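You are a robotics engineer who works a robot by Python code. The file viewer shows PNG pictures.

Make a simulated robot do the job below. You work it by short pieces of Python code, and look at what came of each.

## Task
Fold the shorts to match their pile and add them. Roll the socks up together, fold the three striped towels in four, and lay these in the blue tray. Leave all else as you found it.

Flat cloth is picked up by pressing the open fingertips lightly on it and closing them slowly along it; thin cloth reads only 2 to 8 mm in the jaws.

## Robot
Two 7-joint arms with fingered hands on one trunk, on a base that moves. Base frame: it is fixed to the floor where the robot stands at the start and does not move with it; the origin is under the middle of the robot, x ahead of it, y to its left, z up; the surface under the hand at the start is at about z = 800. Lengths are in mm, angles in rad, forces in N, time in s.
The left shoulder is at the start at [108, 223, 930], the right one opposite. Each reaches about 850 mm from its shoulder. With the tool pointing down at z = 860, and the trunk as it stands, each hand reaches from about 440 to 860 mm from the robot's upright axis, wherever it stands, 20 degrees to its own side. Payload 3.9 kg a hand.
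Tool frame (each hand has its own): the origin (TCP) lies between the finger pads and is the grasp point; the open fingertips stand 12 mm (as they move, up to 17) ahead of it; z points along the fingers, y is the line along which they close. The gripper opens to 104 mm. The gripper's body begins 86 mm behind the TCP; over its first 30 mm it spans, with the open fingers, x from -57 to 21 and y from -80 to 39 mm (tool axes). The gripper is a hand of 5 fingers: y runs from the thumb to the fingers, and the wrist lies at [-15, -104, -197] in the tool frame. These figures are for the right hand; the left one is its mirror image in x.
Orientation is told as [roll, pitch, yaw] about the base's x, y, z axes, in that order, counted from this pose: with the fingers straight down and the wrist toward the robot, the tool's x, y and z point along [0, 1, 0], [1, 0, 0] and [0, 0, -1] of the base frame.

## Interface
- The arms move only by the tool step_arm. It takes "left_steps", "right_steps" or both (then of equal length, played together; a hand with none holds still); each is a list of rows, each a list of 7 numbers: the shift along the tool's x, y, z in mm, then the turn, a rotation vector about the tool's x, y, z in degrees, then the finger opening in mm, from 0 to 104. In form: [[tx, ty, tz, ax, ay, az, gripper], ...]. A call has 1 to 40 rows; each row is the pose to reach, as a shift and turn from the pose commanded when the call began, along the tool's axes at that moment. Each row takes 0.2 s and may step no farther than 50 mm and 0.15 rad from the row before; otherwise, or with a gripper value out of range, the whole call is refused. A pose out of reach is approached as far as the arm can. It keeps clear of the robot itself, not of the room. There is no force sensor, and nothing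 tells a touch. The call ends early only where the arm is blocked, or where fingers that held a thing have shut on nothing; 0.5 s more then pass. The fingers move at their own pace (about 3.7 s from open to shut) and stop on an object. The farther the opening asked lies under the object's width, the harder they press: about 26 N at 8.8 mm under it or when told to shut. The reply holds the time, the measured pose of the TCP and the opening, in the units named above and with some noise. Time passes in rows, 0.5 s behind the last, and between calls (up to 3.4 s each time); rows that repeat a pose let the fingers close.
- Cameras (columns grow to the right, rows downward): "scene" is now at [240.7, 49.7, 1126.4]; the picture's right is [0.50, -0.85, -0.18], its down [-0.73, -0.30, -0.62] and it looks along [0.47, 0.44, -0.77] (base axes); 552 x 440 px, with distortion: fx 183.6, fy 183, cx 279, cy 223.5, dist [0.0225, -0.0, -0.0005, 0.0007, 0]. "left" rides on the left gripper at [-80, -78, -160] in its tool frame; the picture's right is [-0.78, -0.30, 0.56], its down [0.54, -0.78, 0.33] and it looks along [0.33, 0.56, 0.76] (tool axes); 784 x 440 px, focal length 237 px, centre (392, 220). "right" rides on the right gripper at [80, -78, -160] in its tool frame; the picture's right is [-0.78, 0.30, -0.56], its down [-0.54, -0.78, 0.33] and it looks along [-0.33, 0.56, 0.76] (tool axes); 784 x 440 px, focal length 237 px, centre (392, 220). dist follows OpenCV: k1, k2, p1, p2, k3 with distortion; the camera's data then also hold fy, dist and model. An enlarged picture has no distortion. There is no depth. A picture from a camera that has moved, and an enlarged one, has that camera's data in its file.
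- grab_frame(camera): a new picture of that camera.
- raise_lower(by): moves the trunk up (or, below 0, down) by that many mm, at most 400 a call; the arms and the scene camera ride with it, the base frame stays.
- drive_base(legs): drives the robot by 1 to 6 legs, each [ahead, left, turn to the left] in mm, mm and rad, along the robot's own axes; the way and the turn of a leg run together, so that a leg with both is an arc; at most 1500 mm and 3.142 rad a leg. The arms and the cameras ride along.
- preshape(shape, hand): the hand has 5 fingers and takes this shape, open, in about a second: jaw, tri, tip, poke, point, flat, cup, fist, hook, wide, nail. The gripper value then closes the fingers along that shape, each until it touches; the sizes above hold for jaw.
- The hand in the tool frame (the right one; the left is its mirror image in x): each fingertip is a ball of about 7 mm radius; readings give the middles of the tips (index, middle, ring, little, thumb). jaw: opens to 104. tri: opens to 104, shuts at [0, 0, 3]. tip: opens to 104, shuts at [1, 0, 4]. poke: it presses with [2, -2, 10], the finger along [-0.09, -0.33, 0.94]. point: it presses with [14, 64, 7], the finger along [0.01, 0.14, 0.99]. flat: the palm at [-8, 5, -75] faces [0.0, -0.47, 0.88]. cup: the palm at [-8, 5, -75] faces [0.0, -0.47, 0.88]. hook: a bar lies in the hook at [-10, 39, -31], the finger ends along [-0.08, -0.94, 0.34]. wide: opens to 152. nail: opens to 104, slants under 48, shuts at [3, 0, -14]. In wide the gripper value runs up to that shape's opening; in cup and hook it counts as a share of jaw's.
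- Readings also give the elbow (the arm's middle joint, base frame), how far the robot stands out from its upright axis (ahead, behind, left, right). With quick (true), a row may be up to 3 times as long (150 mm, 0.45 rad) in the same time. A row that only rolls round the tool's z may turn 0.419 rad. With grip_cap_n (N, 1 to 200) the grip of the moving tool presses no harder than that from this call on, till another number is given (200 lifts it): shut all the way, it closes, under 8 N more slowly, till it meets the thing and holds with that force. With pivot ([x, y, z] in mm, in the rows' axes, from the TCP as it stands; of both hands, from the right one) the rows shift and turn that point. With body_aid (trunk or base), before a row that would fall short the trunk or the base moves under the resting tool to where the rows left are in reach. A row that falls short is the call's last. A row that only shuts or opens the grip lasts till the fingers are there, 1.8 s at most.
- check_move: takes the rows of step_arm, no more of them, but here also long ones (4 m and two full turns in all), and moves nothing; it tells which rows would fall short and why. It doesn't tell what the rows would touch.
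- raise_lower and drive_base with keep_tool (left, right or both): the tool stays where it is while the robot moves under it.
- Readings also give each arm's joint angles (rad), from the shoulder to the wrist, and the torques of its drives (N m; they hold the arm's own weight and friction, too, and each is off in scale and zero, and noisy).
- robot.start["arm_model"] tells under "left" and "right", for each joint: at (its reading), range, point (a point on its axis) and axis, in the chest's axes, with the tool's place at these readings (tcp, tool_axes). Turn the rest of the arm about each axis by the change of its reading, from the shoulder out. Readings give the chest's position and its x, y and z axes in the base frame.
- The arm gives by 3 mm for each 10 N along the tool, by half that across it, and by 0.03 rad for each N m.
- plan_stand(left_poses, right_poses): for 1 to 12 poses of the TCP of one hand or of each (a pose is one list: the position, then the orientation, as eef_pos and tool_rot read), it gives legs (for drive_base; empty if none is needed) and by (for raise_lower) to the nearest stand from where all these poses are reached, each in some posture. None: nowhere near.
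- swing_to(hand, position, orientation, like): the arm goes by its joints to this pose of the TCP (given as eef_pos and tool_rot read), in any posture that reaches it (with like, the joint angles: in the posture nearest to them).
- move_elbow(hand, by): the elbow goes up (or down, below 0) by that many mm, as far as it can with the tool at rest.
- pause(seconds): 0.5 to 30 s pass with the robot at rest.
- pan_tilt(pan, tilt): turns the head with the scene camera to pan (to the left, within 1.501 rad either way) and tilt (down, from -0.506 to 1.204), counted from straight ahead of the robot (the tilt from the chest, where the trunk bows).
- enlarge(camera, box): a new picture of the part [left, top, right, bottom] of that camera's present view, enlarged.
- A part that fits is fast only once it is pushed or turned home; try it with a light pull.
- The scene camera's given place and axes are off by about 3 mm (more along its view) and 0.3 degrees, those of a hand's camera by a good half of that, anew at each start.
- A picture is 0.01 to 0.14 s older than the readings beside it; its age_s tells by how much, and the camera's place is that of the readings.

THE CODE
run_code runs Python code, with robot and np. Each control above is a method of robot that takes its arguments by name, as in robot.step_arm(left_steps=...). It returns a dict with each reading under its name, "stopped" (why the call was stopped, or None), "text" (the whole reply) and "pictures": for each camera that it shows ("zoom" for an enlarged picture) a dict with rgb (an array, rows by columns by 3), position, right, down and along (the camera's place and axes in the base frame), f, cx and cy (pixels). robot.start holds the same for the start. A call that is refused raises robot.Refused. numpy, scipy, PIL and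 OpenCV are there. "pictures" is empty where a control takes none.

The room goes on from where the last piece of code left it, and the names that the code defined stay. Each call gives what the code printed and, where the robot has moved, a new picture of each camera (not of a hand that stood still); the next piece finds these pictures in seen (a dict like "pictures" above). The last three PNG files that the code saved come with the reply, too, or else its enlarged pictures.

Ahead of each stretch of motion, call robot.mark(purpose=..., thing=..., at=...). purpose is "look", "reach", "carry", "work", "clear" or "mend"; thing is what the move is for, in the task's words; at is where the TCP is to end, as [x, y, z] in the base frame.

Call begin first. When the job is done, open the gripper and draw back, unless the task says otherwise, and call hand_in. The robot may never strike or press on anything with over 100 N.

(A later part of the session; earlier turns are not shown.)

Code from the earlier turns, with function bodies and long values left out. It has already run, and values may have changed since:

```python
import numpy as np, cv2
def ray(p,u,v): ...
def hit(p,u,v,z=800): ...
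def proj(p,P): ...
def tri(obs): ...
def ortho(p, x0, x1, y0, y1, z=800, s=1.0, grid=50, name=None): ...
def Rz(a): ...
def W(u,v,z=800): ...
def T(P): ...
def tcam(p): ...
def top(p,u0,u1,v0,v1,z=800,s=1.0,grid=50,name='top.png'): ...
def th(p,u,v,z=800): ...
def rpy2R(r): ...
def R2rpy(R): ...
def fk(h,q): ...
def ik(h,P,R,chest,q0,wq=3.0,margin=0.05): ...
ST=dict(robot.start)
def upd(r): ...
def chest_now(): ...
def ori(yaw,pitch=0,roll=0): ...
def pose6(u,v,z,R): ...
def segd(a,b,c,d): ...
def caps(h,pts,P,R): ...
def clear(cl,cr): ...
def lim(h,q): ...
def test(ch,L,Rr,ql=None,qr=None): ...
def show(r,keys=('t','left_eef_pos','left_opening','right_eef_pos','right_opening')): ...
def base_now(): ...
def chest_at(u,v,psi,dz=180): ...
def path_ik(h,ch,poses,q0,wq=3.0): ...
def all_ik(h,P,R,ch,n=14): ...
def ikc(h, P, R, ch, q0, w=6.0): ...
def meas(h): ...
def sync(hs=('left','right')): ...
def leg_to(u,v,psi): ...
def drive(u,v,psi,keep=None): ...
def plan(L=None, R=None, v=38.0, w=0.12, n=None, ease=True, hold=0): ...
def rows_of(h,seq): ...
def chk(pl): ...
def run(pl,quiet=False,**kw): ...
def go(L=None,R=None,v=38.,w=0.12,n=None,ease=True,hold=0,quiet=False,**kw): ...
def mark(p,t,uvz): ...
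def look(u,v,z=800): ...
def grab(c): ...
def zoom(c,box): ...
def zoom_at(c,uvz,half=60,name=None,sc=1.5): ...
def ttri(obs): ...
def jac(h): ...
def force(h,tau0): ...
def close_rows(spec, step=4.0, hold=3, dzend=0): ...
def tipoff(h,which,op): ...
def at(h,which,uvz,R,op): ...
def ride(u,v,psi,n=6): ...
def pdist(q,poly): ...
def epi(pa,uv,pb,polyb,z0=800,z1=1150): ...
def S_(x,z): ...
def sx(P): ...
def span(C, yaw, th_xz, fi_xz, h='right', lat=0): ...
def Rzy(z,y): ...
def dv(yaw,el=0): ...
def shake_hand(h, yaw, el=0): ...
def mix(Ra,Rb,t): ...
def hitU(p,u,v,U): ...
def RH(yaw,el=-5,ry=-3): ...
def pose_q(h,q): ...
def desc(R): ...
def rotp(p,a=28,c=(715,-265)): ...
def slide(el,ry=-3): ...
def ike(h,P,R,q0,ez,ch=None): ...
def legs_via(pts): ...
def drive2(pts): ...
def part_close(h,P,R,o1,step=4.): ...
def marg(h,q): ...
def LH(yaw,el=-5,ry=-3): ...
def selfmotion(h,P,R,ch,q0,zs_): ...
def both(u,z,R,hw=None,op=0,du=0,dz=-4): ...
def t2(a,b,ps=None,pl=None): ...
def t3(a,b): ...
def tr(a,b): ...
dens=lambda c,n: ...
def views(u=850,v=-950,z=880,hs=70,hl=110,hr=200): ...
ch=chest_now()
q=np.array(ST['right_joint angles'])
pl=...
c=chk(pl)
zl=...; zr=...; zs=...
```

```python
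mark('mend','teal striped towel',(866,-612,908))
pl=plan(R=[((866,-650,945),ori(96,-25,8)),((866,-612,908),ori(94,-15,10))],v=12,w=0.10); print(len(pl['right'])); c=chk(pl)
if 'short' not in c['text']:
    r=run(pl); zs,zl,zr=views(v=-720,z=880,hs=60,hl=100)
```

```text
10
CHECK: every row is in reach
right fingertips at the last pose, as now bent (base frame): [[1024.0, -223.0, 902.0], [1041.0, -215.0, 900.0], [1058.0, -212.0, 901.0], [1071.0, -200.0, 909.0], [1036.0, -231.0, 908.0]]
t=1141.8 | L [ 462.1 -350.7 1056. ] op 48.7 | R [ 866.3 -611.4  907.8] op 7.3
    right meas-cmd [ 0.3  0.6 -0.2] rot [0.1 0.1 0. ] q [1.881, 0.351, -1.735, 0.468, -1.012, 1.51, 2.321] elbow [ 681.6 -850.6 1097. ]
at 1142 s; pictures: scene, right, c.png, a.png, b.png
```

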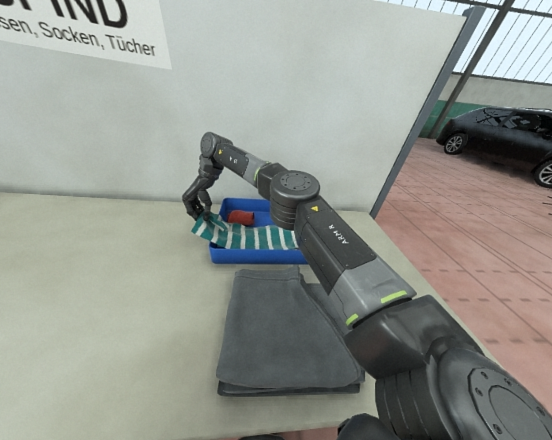

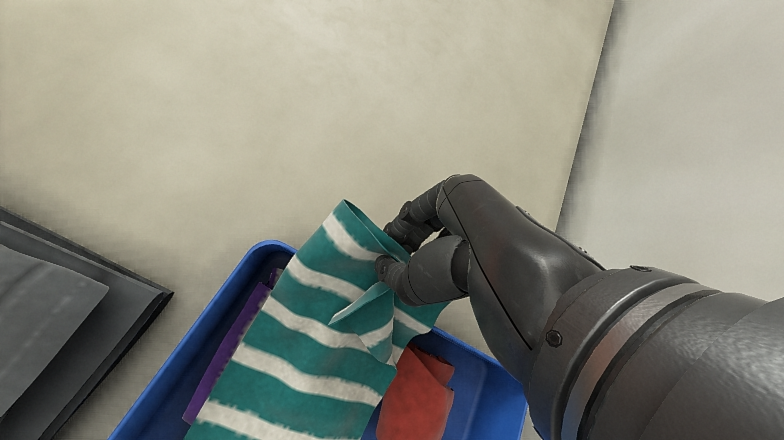

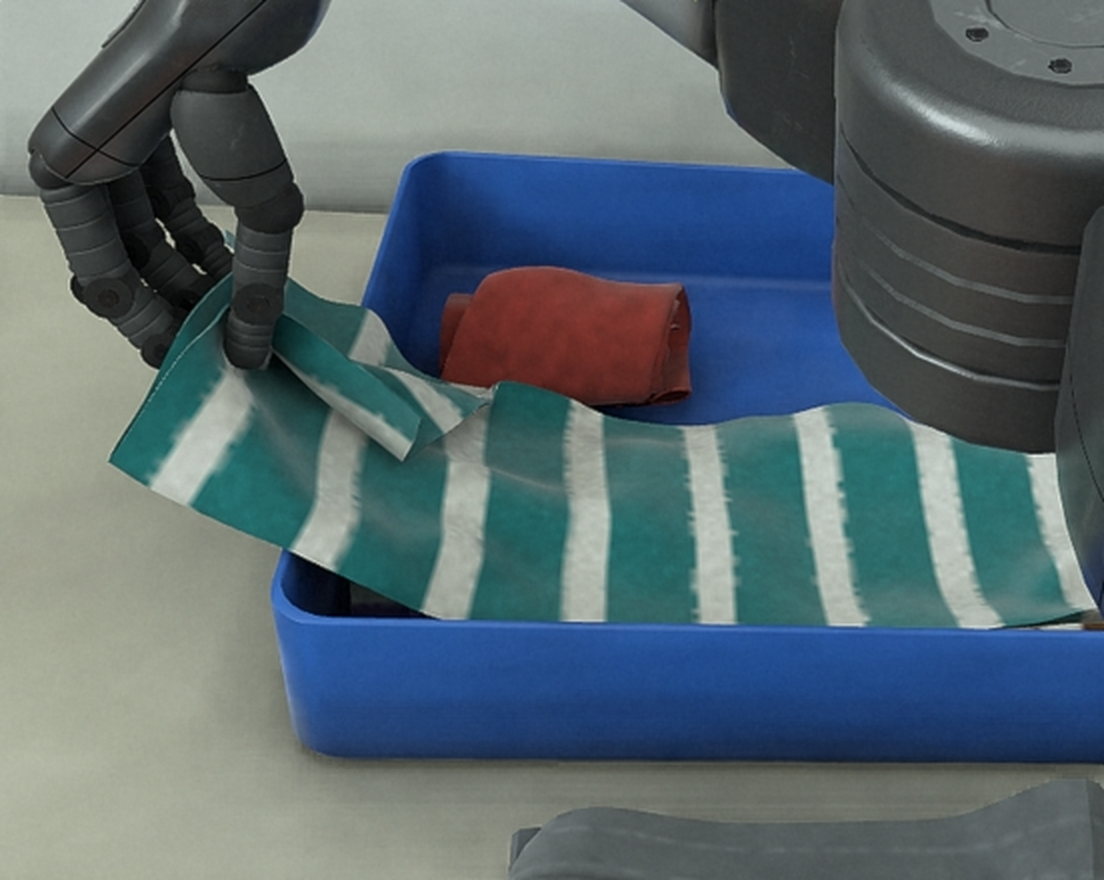

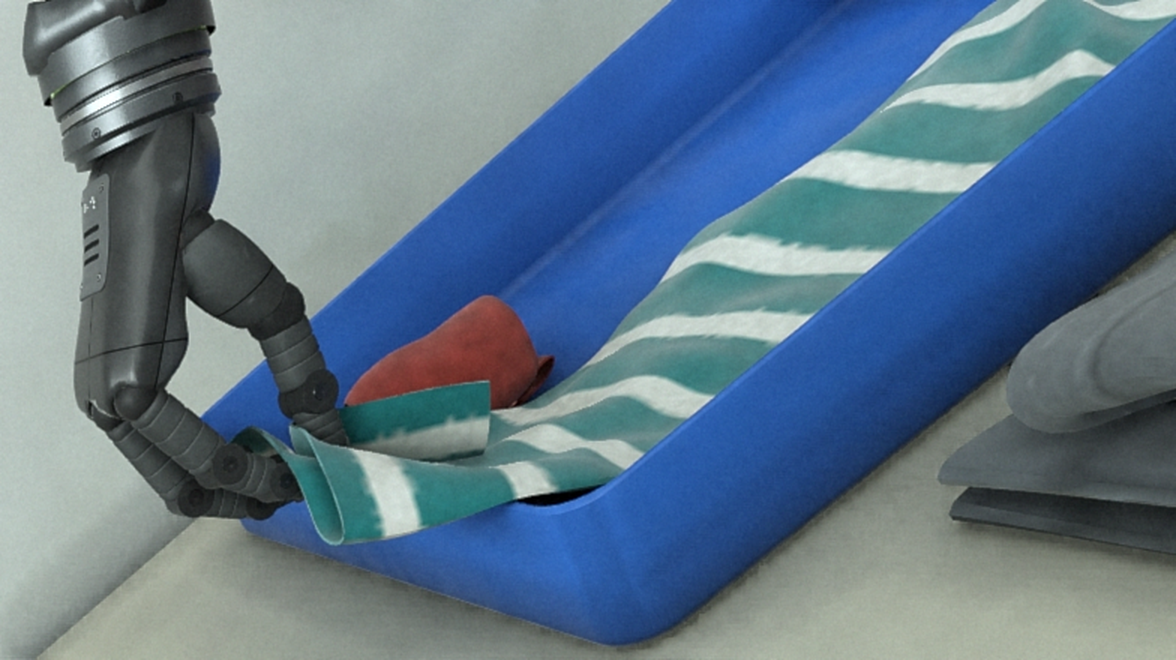

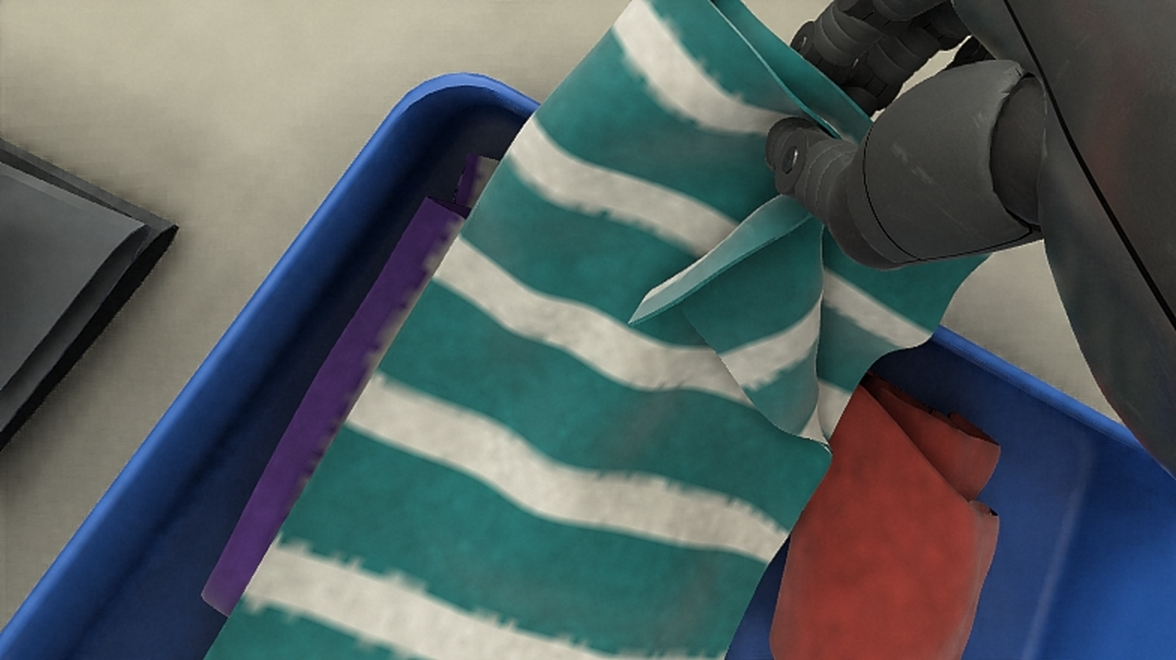

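```python
ch=chest_now(); q=np.array(ST['right_joint angles'])
print(ST["right joints allow a turn about the tool's z of"])
print('flap tip',ttri([(zs,405/2,460/2),(zr,630/1.5,322/1.5),(zl,489/1.5,381/1.5)]))
for p,R in[((855,-625,915),ori(130,-15,10)),((855,-625,915),ori(140,-20,0)),((855,-625,915),ori(150,-25,0)),((855,-625,915),ori(160,-28,0)),((845,-630,920),ori(150,-20,10)),((845,-630,920),ori(150,-30,15)),((830,-650,950),ori(130,-20,30))]:
    q_,e,pts=ikc('right',W(*p),R,ch,q); print(p,np.round(q_,2),round(e,1))
```

```text
[0.524, 0.0]
flap tip (array([ 846.4, -672.6,  888.3]), array([10.7,  5.5,  7.6]))
(855, -625, 915) [ 1.9  0.2 -1.5  0.2 -1.2  1.8  1.6] 9.7
(855, -625, 915) [ 1.9  0.4 -1.7  0.6 -1.1  1.6  1.6] 0.2
(855, -625, 915) [ 1.9  0.3 -1.8  0.7 -1.2  1.7  1.5] 0.1
(855, -625, 915) [ 1.9  0.4 -1.8  0.7 -1.2  1.7  1.4] 0.1
(845, -630, 920) [ 1.9  0.1 -1.7  0.2 -1.2  1.9  1.4] 4.4
(845, -630, 920) [ 1.9  0.1 -1.7  0.2 -1.4  1.9  1.4] 4.7
(830, -650, 950) [ 2.   0.1 -2.5  0.2 -0.3  2.   1.8] 34.6
at 1142 s; pictures: none, as the robot has not moved
```

```python
mark('mend','teal striped towel',(862,-622,914))
pl=plan(R=[((862,-622,914),ori(147,-26,0))],v=12,w=0.13); print(len(pl['right'])); c=chk(pl)
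if 'short' not in c['text']:
    r=run(pl); zs,zl,zr=views(v=-700,z=880,hs=50,hl=100)
```

```text
10
CHECK: every row is in reach
right fingertips at the last pose, as now bent (base frame): [[1027.0, -245.0, 905.0], [1029.0, -227.0, 906.0], [1036.0, -211.0, 911.0], [1030.0, -195.0, 920.0], [1038.0, -241.0, 914.0]]
t=1144.4 | L [ 462.  -350.7 1056. ] op 48.7 | R [ 862.5 -621.9  913.6] op 7.3
    right meas-cmd [ 0.5  0.1 -0.4] rot [-0.1  0.2 -0.1] q [1.93, 0.314, -1.773, 0.604, -1.154, 1.662, 1.501] elbow [ 676.  -840.7 1112. ]
at 1145 s; pictures: scene, right, c.png, a.png, b.png
```

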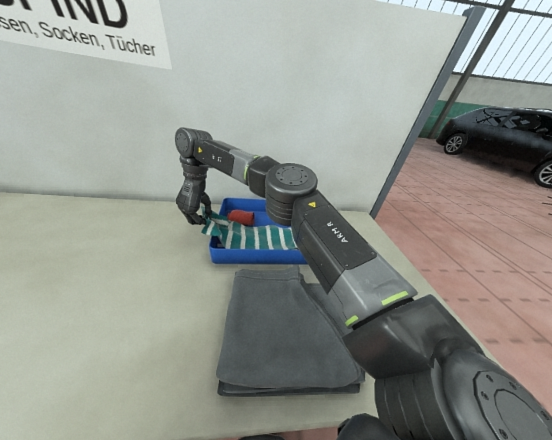

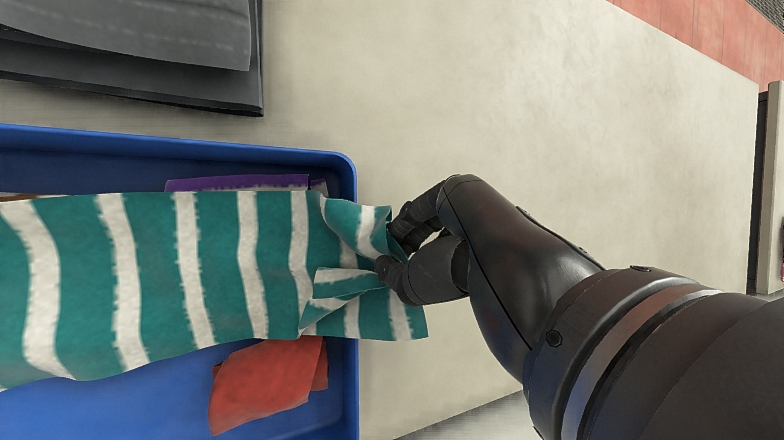

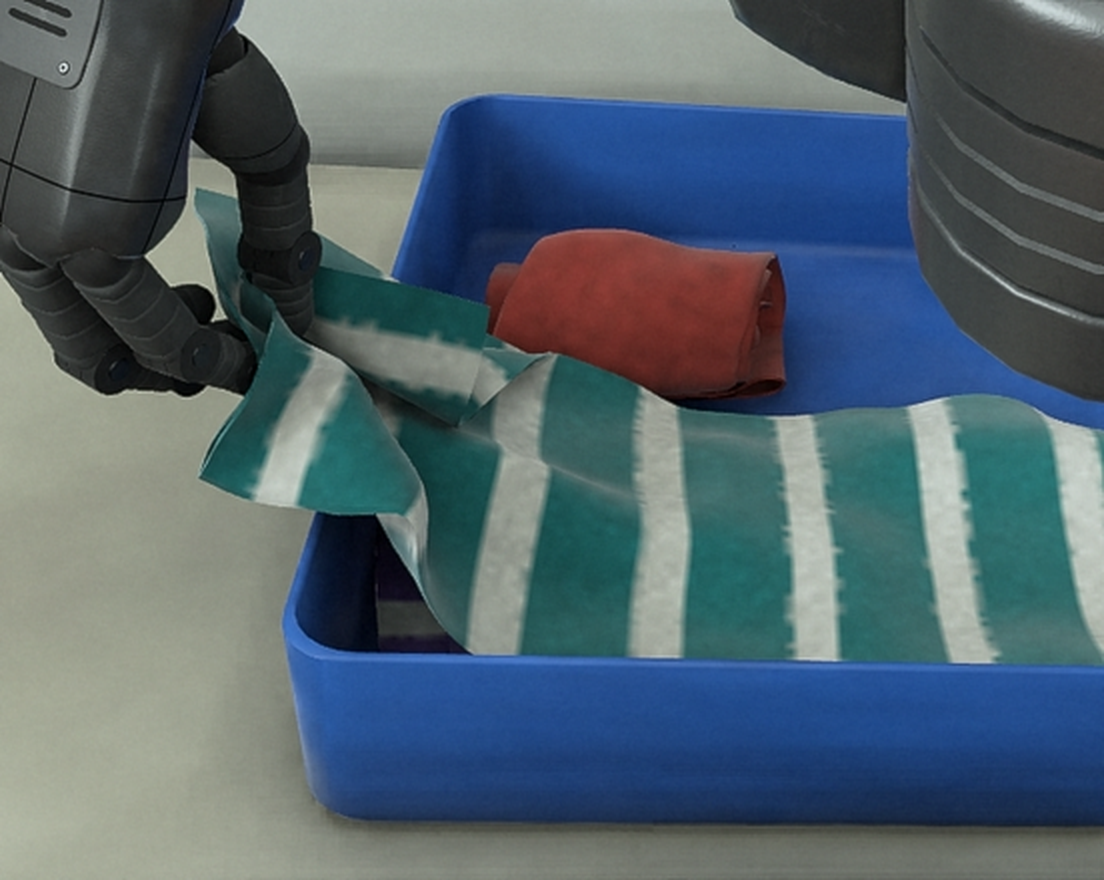

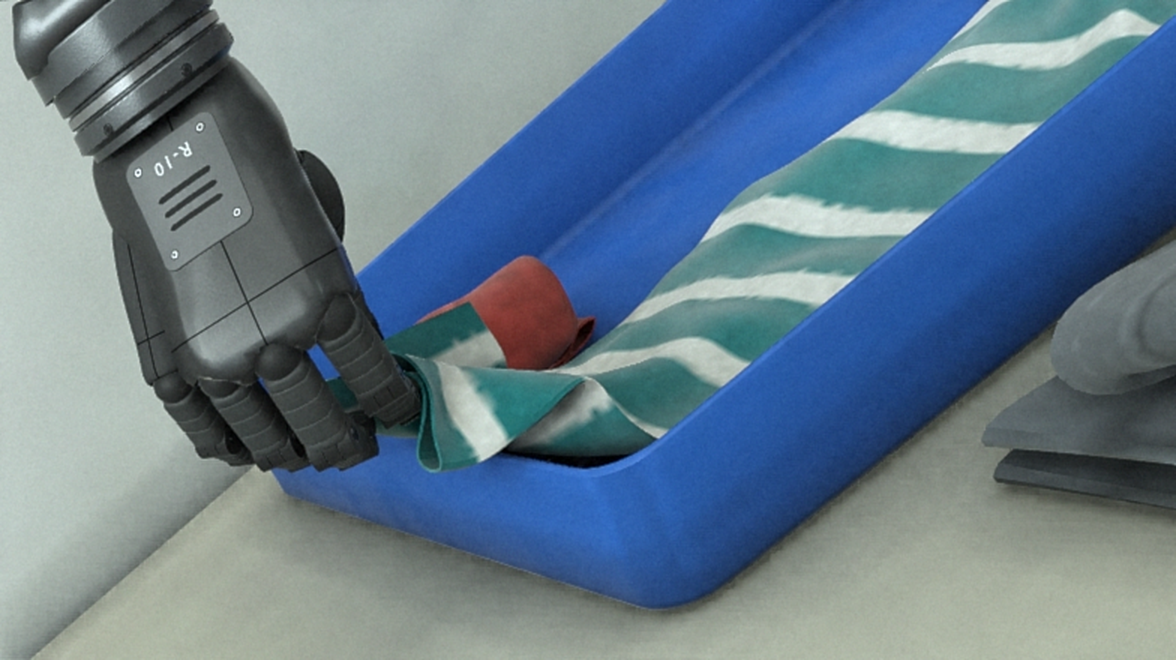

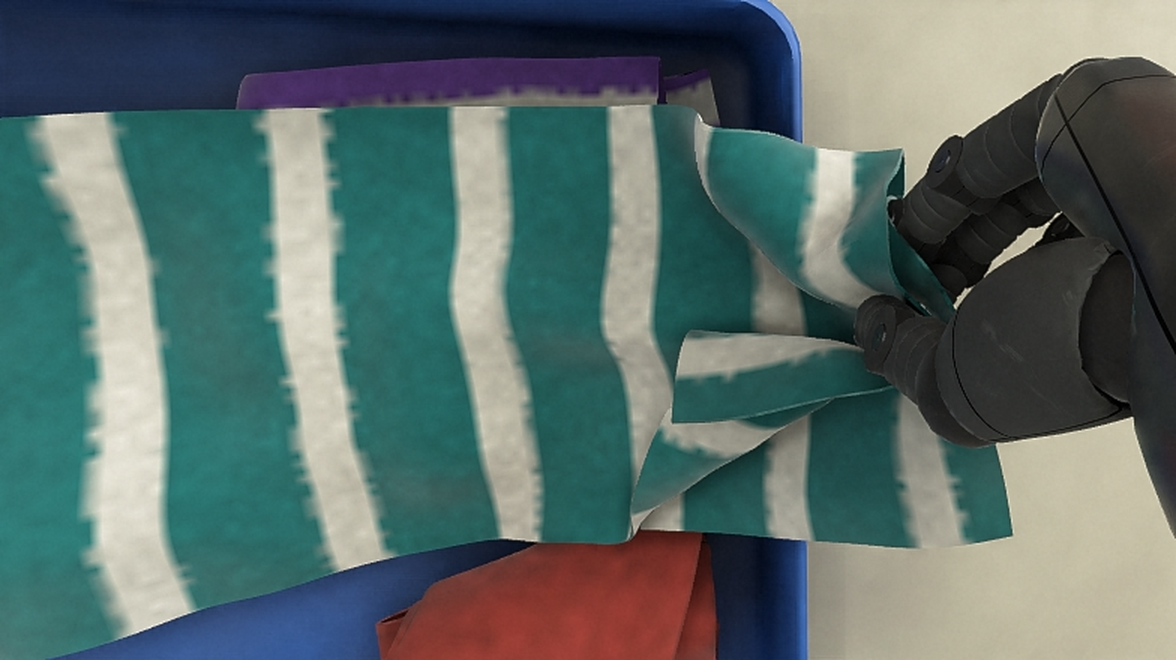

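```python
mark('mend','teal striped towel',(866,-625,922))
pl=plan(R=[((866,-625,922),ori(192,-24,0))],v=12,w=0.13); print(len(pl['right'])); c=chk(pl)
if 'short' not in c['text']:
    r=run(pl); zs,zl,zr=views(v=-690,z=880,hs=50,hl=100)
```

```text
8
CHECK: every row is in reach
right fingertips at the last pose, as now bent (base frame): [[1038.0, -251.0, 913.0], [1027.0, -236.0, 914.0], [1020.0, -220.0, 919.0], [1005.0, -213.0, 928.0], [1044.0, -240.0, 922.0]]
t=1146.7 | L [ 461.9 -350.6 1055.9] op 48.7 | R [ 865.8 -625.3  921.1] op 7.1
    right meas-cmd [-0.2 -0.3 -0.9] rot [-0.2 -0.  -0.1] q [1.932, 0.278, -1.761, 0.543, -1.211, 1.84, 0.705] elbow [ 670.8 -829.8 1113. ]
at 1147 s; pictures: scene, right, c.png, a.png, b.png
```

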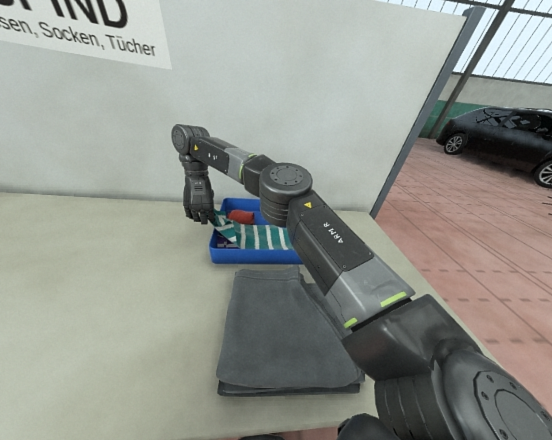

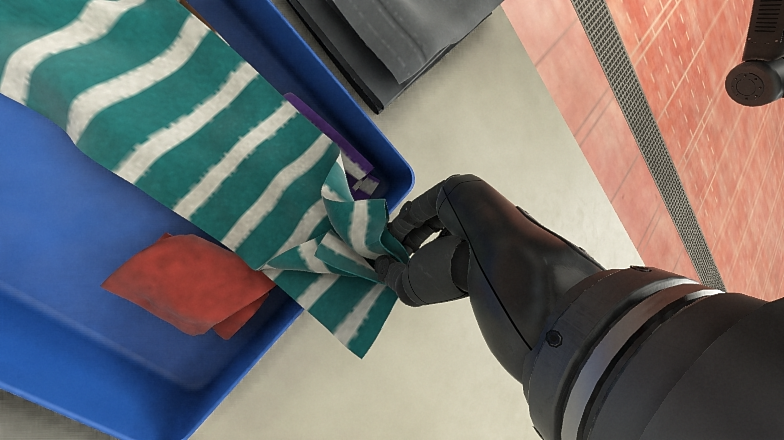

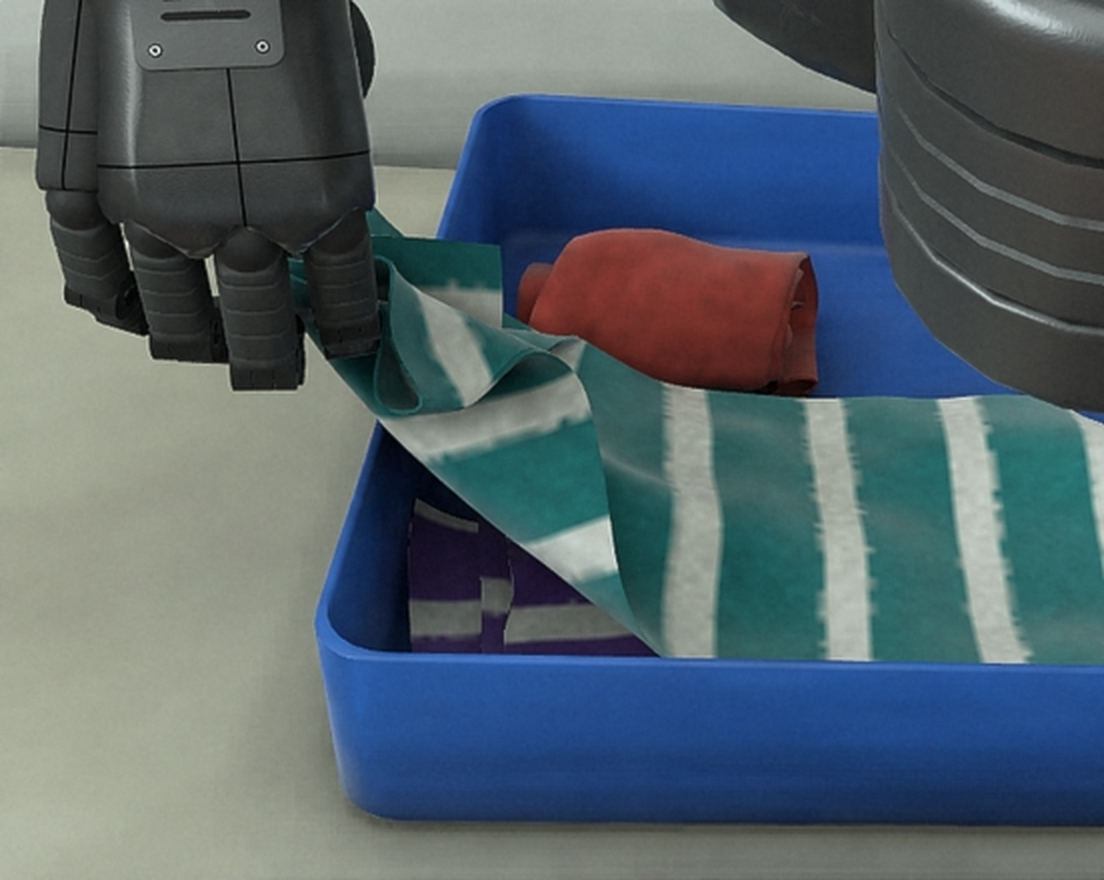

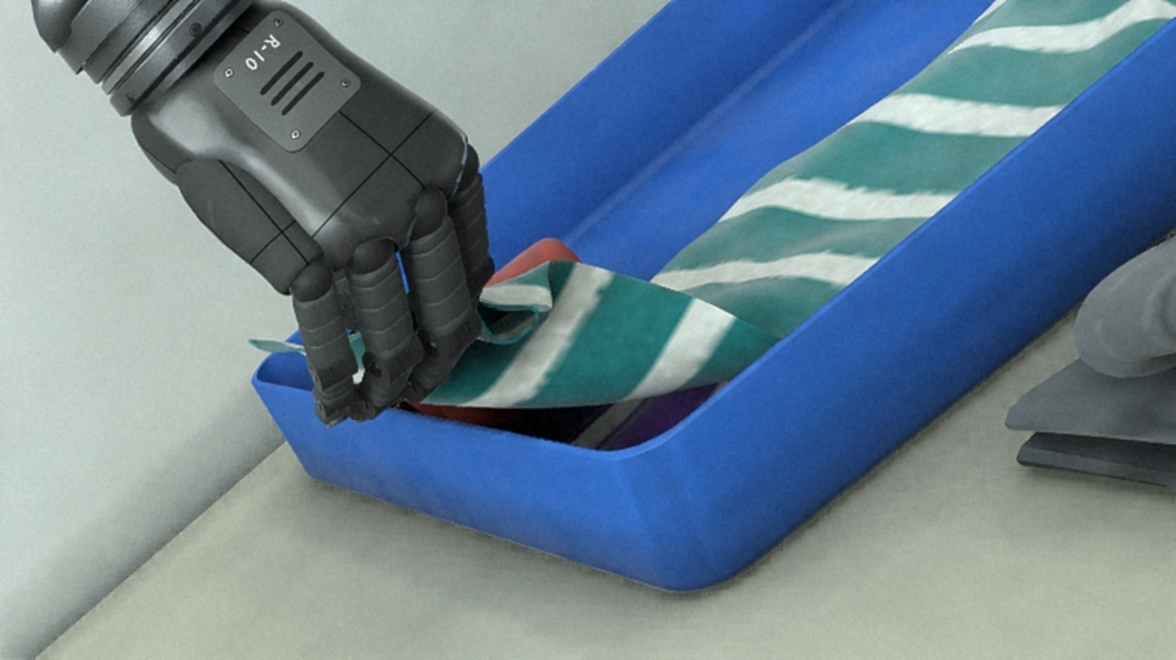

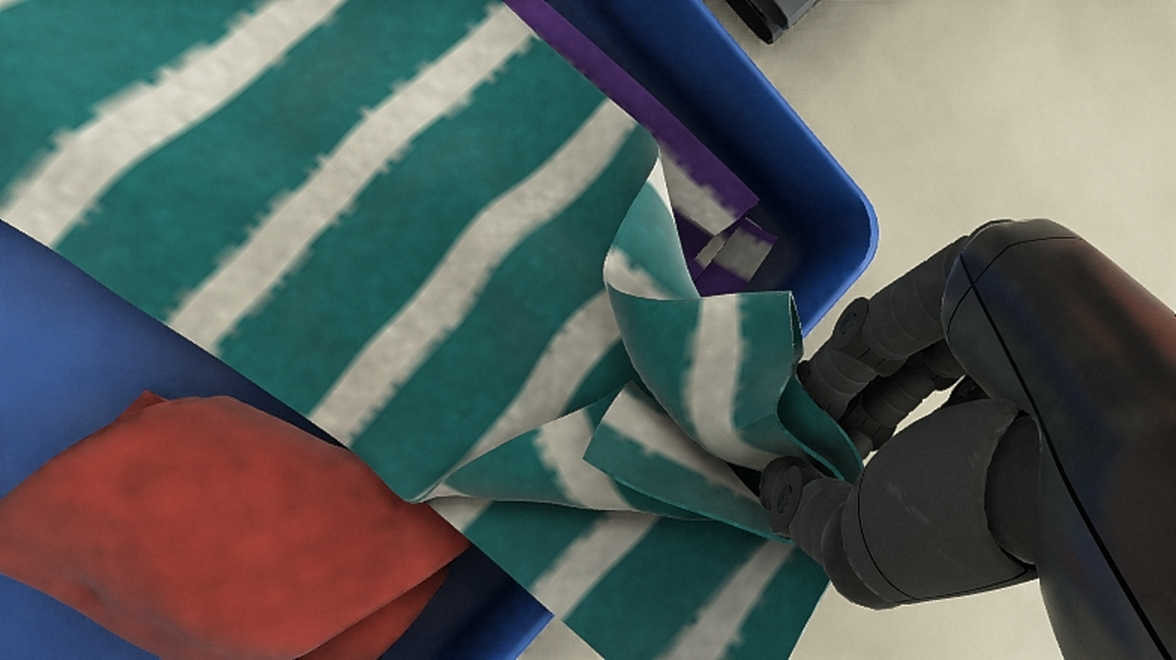

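```python
ch=chest_now(); q=np.array(ST['right_joint angles']); q[6]=2.2
for p,R in[((905,-780,975),ori(100,-8,0)),((935,-840,925),ori(108,-12,0)),((950,-890,880),ori(112,-15,0)),((950,-912,860),ori(112,-15,0)),((902,-984,842),ori(96,5,0))]:
    q_,e,pts=ikc('right',W(*p),R,ch,q); print(p,np.round(q_,2),round(e,1),T(pts[1]))
mark('mend','teal striped towel',(885,-770,990))
pl=plan(R=[((866,-630,935),ori(140,-22,0)),((868,-680,985),ori(100,-12,6)),((885,-770,990),ori(98,-4,10))],v=18,w=0.135); print(len(pl['right'])); c=chk(pl)
if 'short' not in c['text']:
    r=run(pl); zs,zl,zr=views(v=-800,z=900,hs=55,hl=100)
```

```text
(905, -780, 975) [ 2.   0.9 -1.6  0.9 -1.1  1.5  2.1] 0.1 [ 376.  -958.2 1053.4]
(935, -840, 925) [ 1.9  0.9 -1.6  0.7 -1.1  1.6  1.8] 0.1 [ 376.  -958.2 1053.4]
(950, -890, 880) [ 1.9  0.9 -1.6  0.7 -1.2  1.6  1.6] 0.1 [ 376.  -958.2 1053.4]
(950, -912, 860) [ 1.8  0.9 -1.6  0.7 -1.2  1.6  1.6] 0.1 [ 376.  -958.2 1053.4]
(902, -984, 842) [ 1.5  1.4 -1.3  1.  -0.9  1.4  1.7] 0.1 [ 376.  -958.2 1053.4]
22
CHECK: every row is in reach
right fingertips at the last pose, as now bent (base frame): [[1102.0, -361.0, 986.0], [1118.0, -353.0, 984.0], [1135.0, -348.0, 984.0], [1148.0, -336.0, 993.0], [1115.0, -370.0, 990.0]]
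t=1152.6 | L [ 462.6 -351.5 1056.1] op 48.7 | R [ 885.2 -769.7  988.7] op 7.1
    right meas-cmd [ 0.2  0.3 -1.3] rot [-0.2 -0.  -0.2] q [2.039, 0.82, -1.691, 0.81, -0.913, 1.625, 2.192] elbow [  691.9 -1006.8  1123. ]
at 1153 s; pictures: scene, right, c.png, a.png, b.png
```

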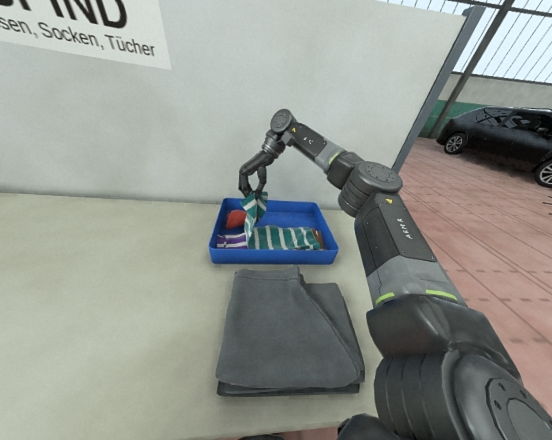

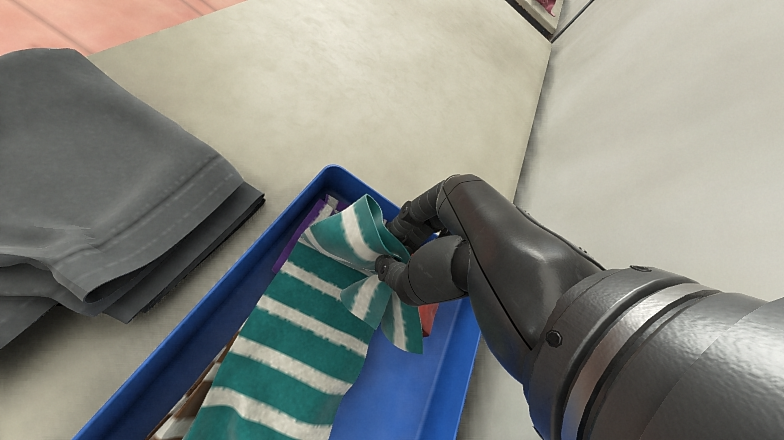

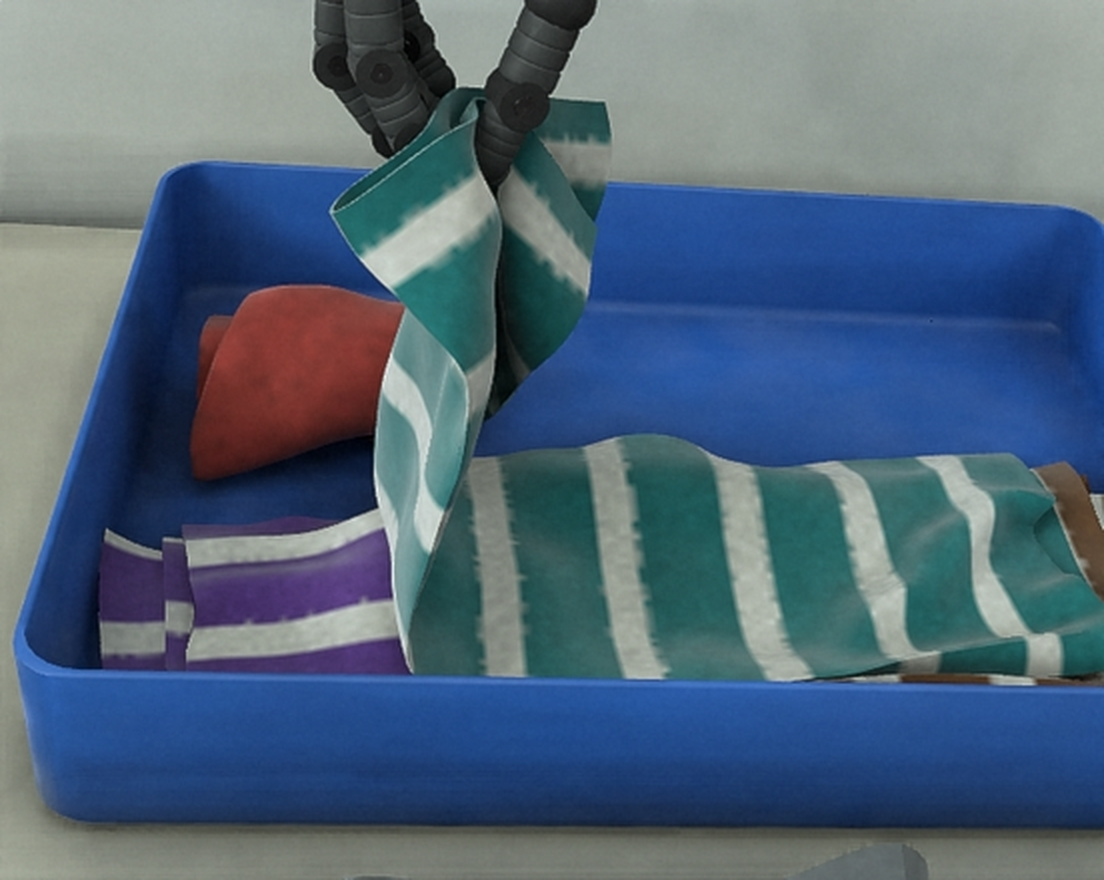

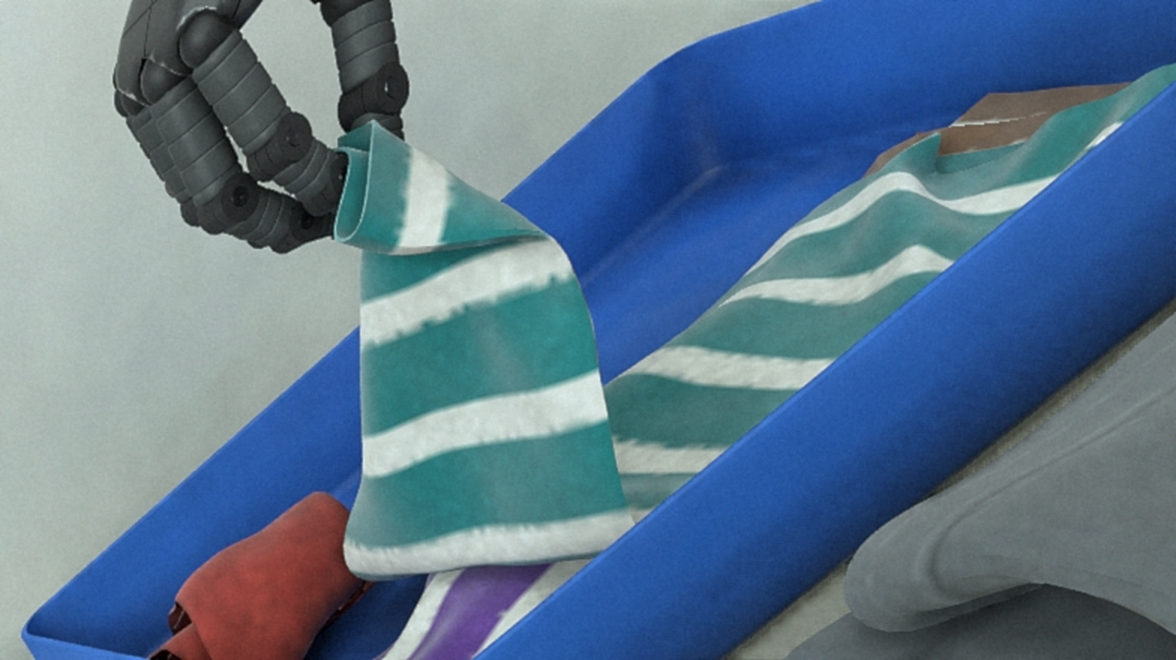

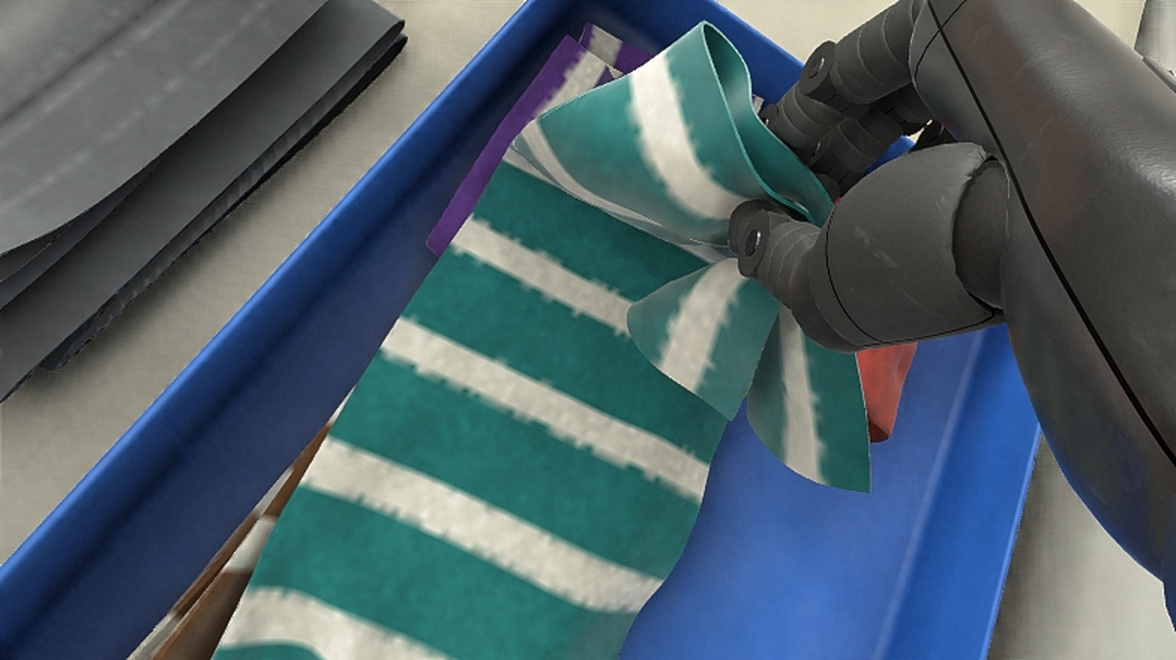

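```python
mark('work','teal striped towel',(950,-890,880))
pl=plan(R=[((915,-805,960),ori(104,0,6)),((940,-850,920),ori(108,2,3)),((950,-888,882),ori(110,4,0))],v=14,w=0.10); print(len(pl['right'])); c=chk(pl)
if 'short' not in c['text']:
    r=run(pl); zs,zl,zr=views(u=890,v=-880,z=850,hs=50,hl=80)
```

```text
16
CHECK: every row is in reach
right fingertips at the last pose, as now bent (base frame): [[1207.0, -447.0, 878.0], [1221.0, -436.0, 879.0], [1236.0, -427.0, 882.0], [1247.0, -416.0, 894.0], [1221.0, -453.0, 881.0]]
t=1156.8 | L [ 462.8 -351.5 1056.1] op 48.7 | R [ 950.4 -888.6  880.6] op 6.9
    right meas-cmd [ 0.4 -0.6 -1.4] rot [-0.2  0.  -0.3] q [1.777, 0.819, -1.602, 0.272, -0.862, 1.763, 1.391] elbow [  700.  -1000.5  1064. ]
at 1157 s; pictures: scene, right, c.png, a.png, b.png
```

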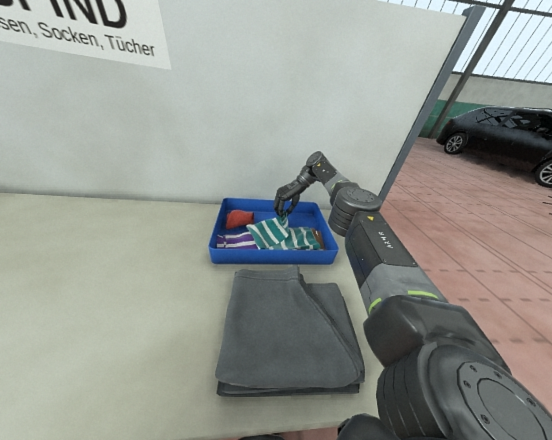

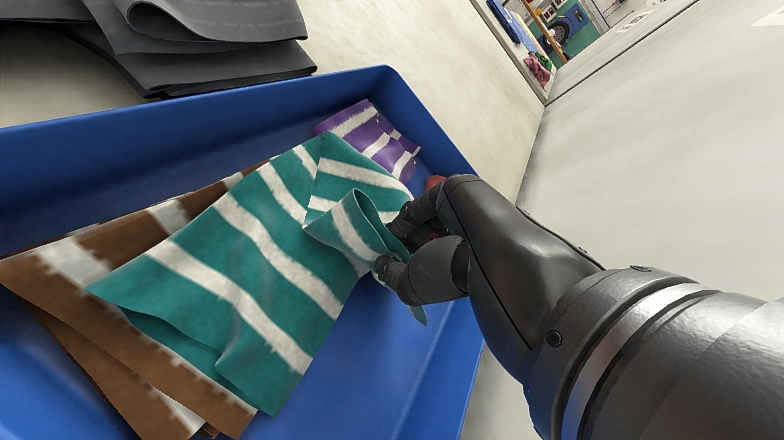

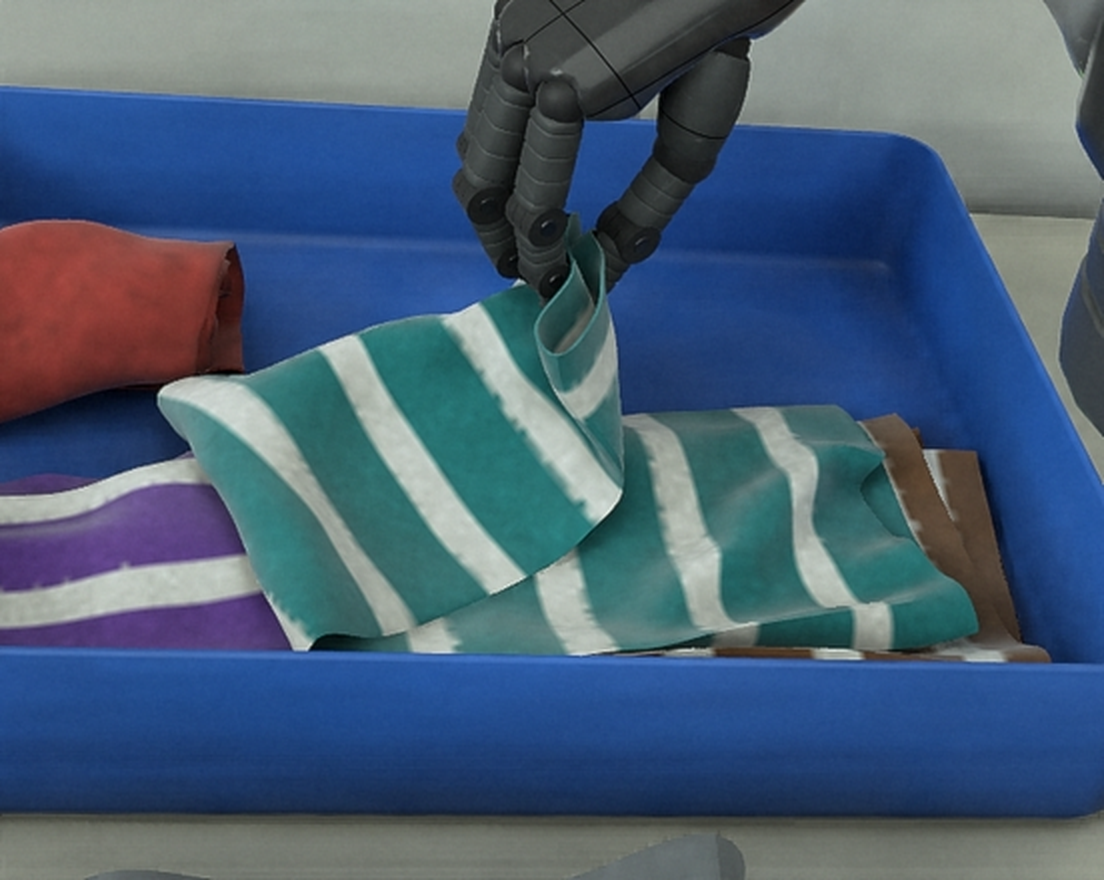

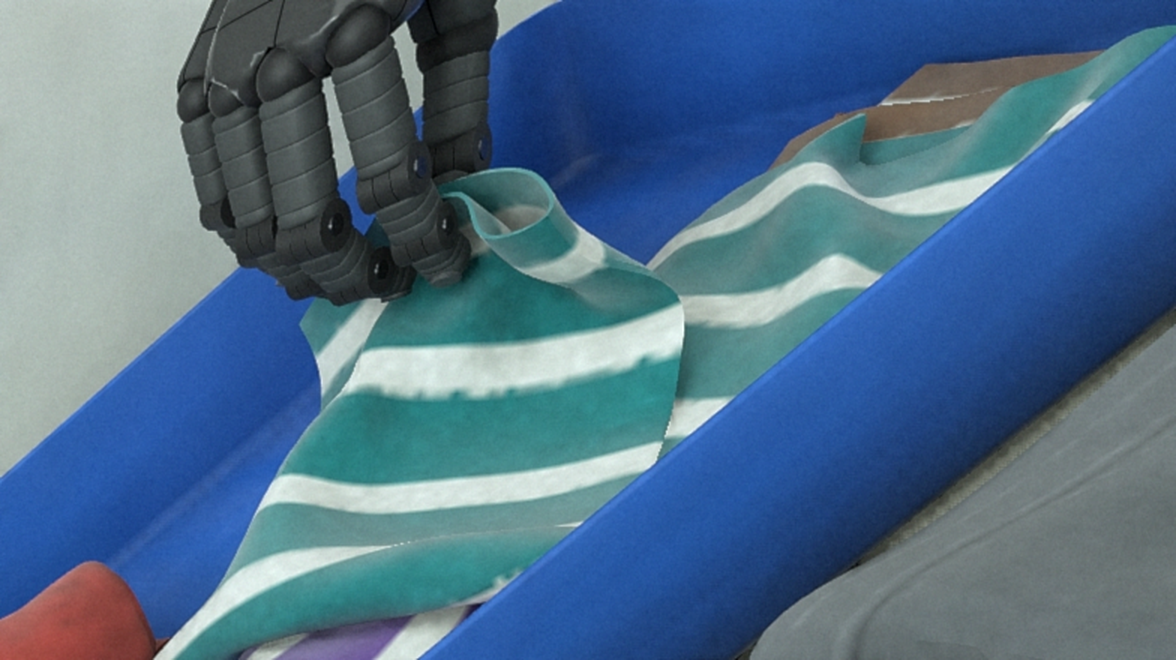

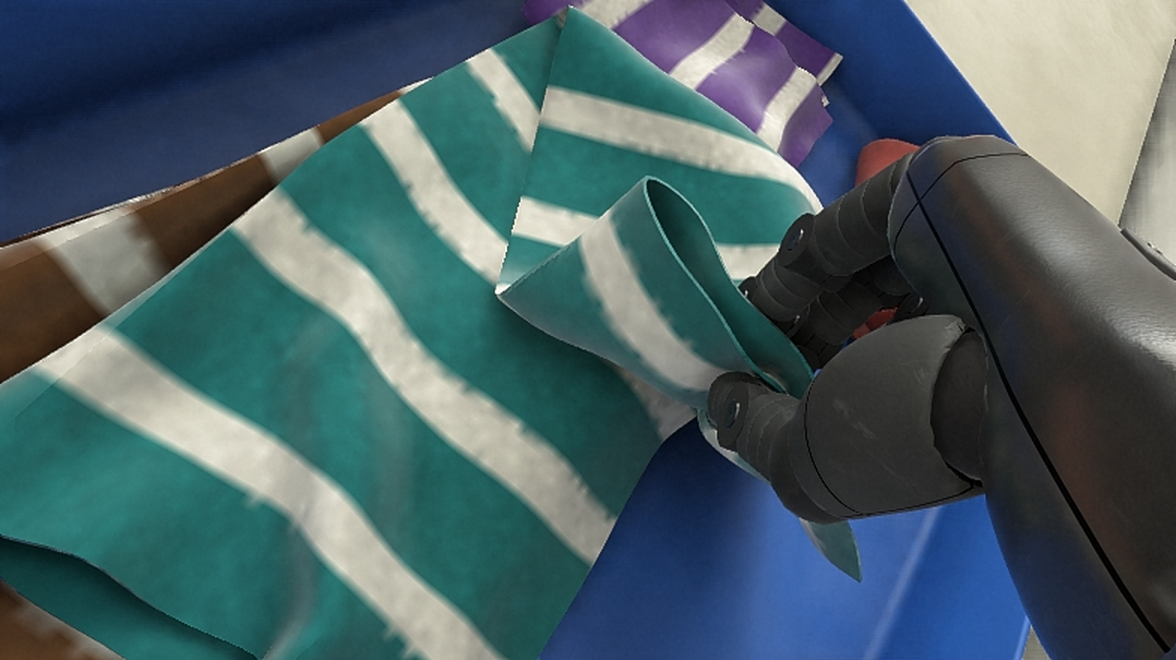

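```python
mark('work','teal striped towel',(922,-948,850))
pl=plan(R=[((944,-910,860),ori(107,7,0)),((922,-948,850),ori(102,12,0))],v=10,w=0.08); print(len(pl['right'])); c=chk(pl)
if 'short' not in c['text']:
    r=run(pl); zs,zl,zr=views(u=890,v=-900,z=840,hs=50,hl=70)
```

```text
10
CHECK: every row is in reach
right fingertips at the last pose, as now bent (base frame): [[1205.0, -511.0, 848.0], [1220.0, -502.0, 848.0], [1237.0, -496.0, 850.0], [1250.0, -488.0, 863.0], [1218.0, -520.0, 849.0]]
t=1159.6 | L [ 463.  -351.9 1056.2] op 48.7 | R [ 922.1 -948.5  848.4] op 7.1
    right meas-cmd [ 0.1 -0.5 -1.6] rot [-0.1  0.1  0.1] q [1.623, 1.175, -1.51, 0.7, -0.714, 1.578, 1.487] elbow [  664.2 -1111.3  1039. ]
at 1160 s; pictures: scene, right, c.png, a.png, b.png
```

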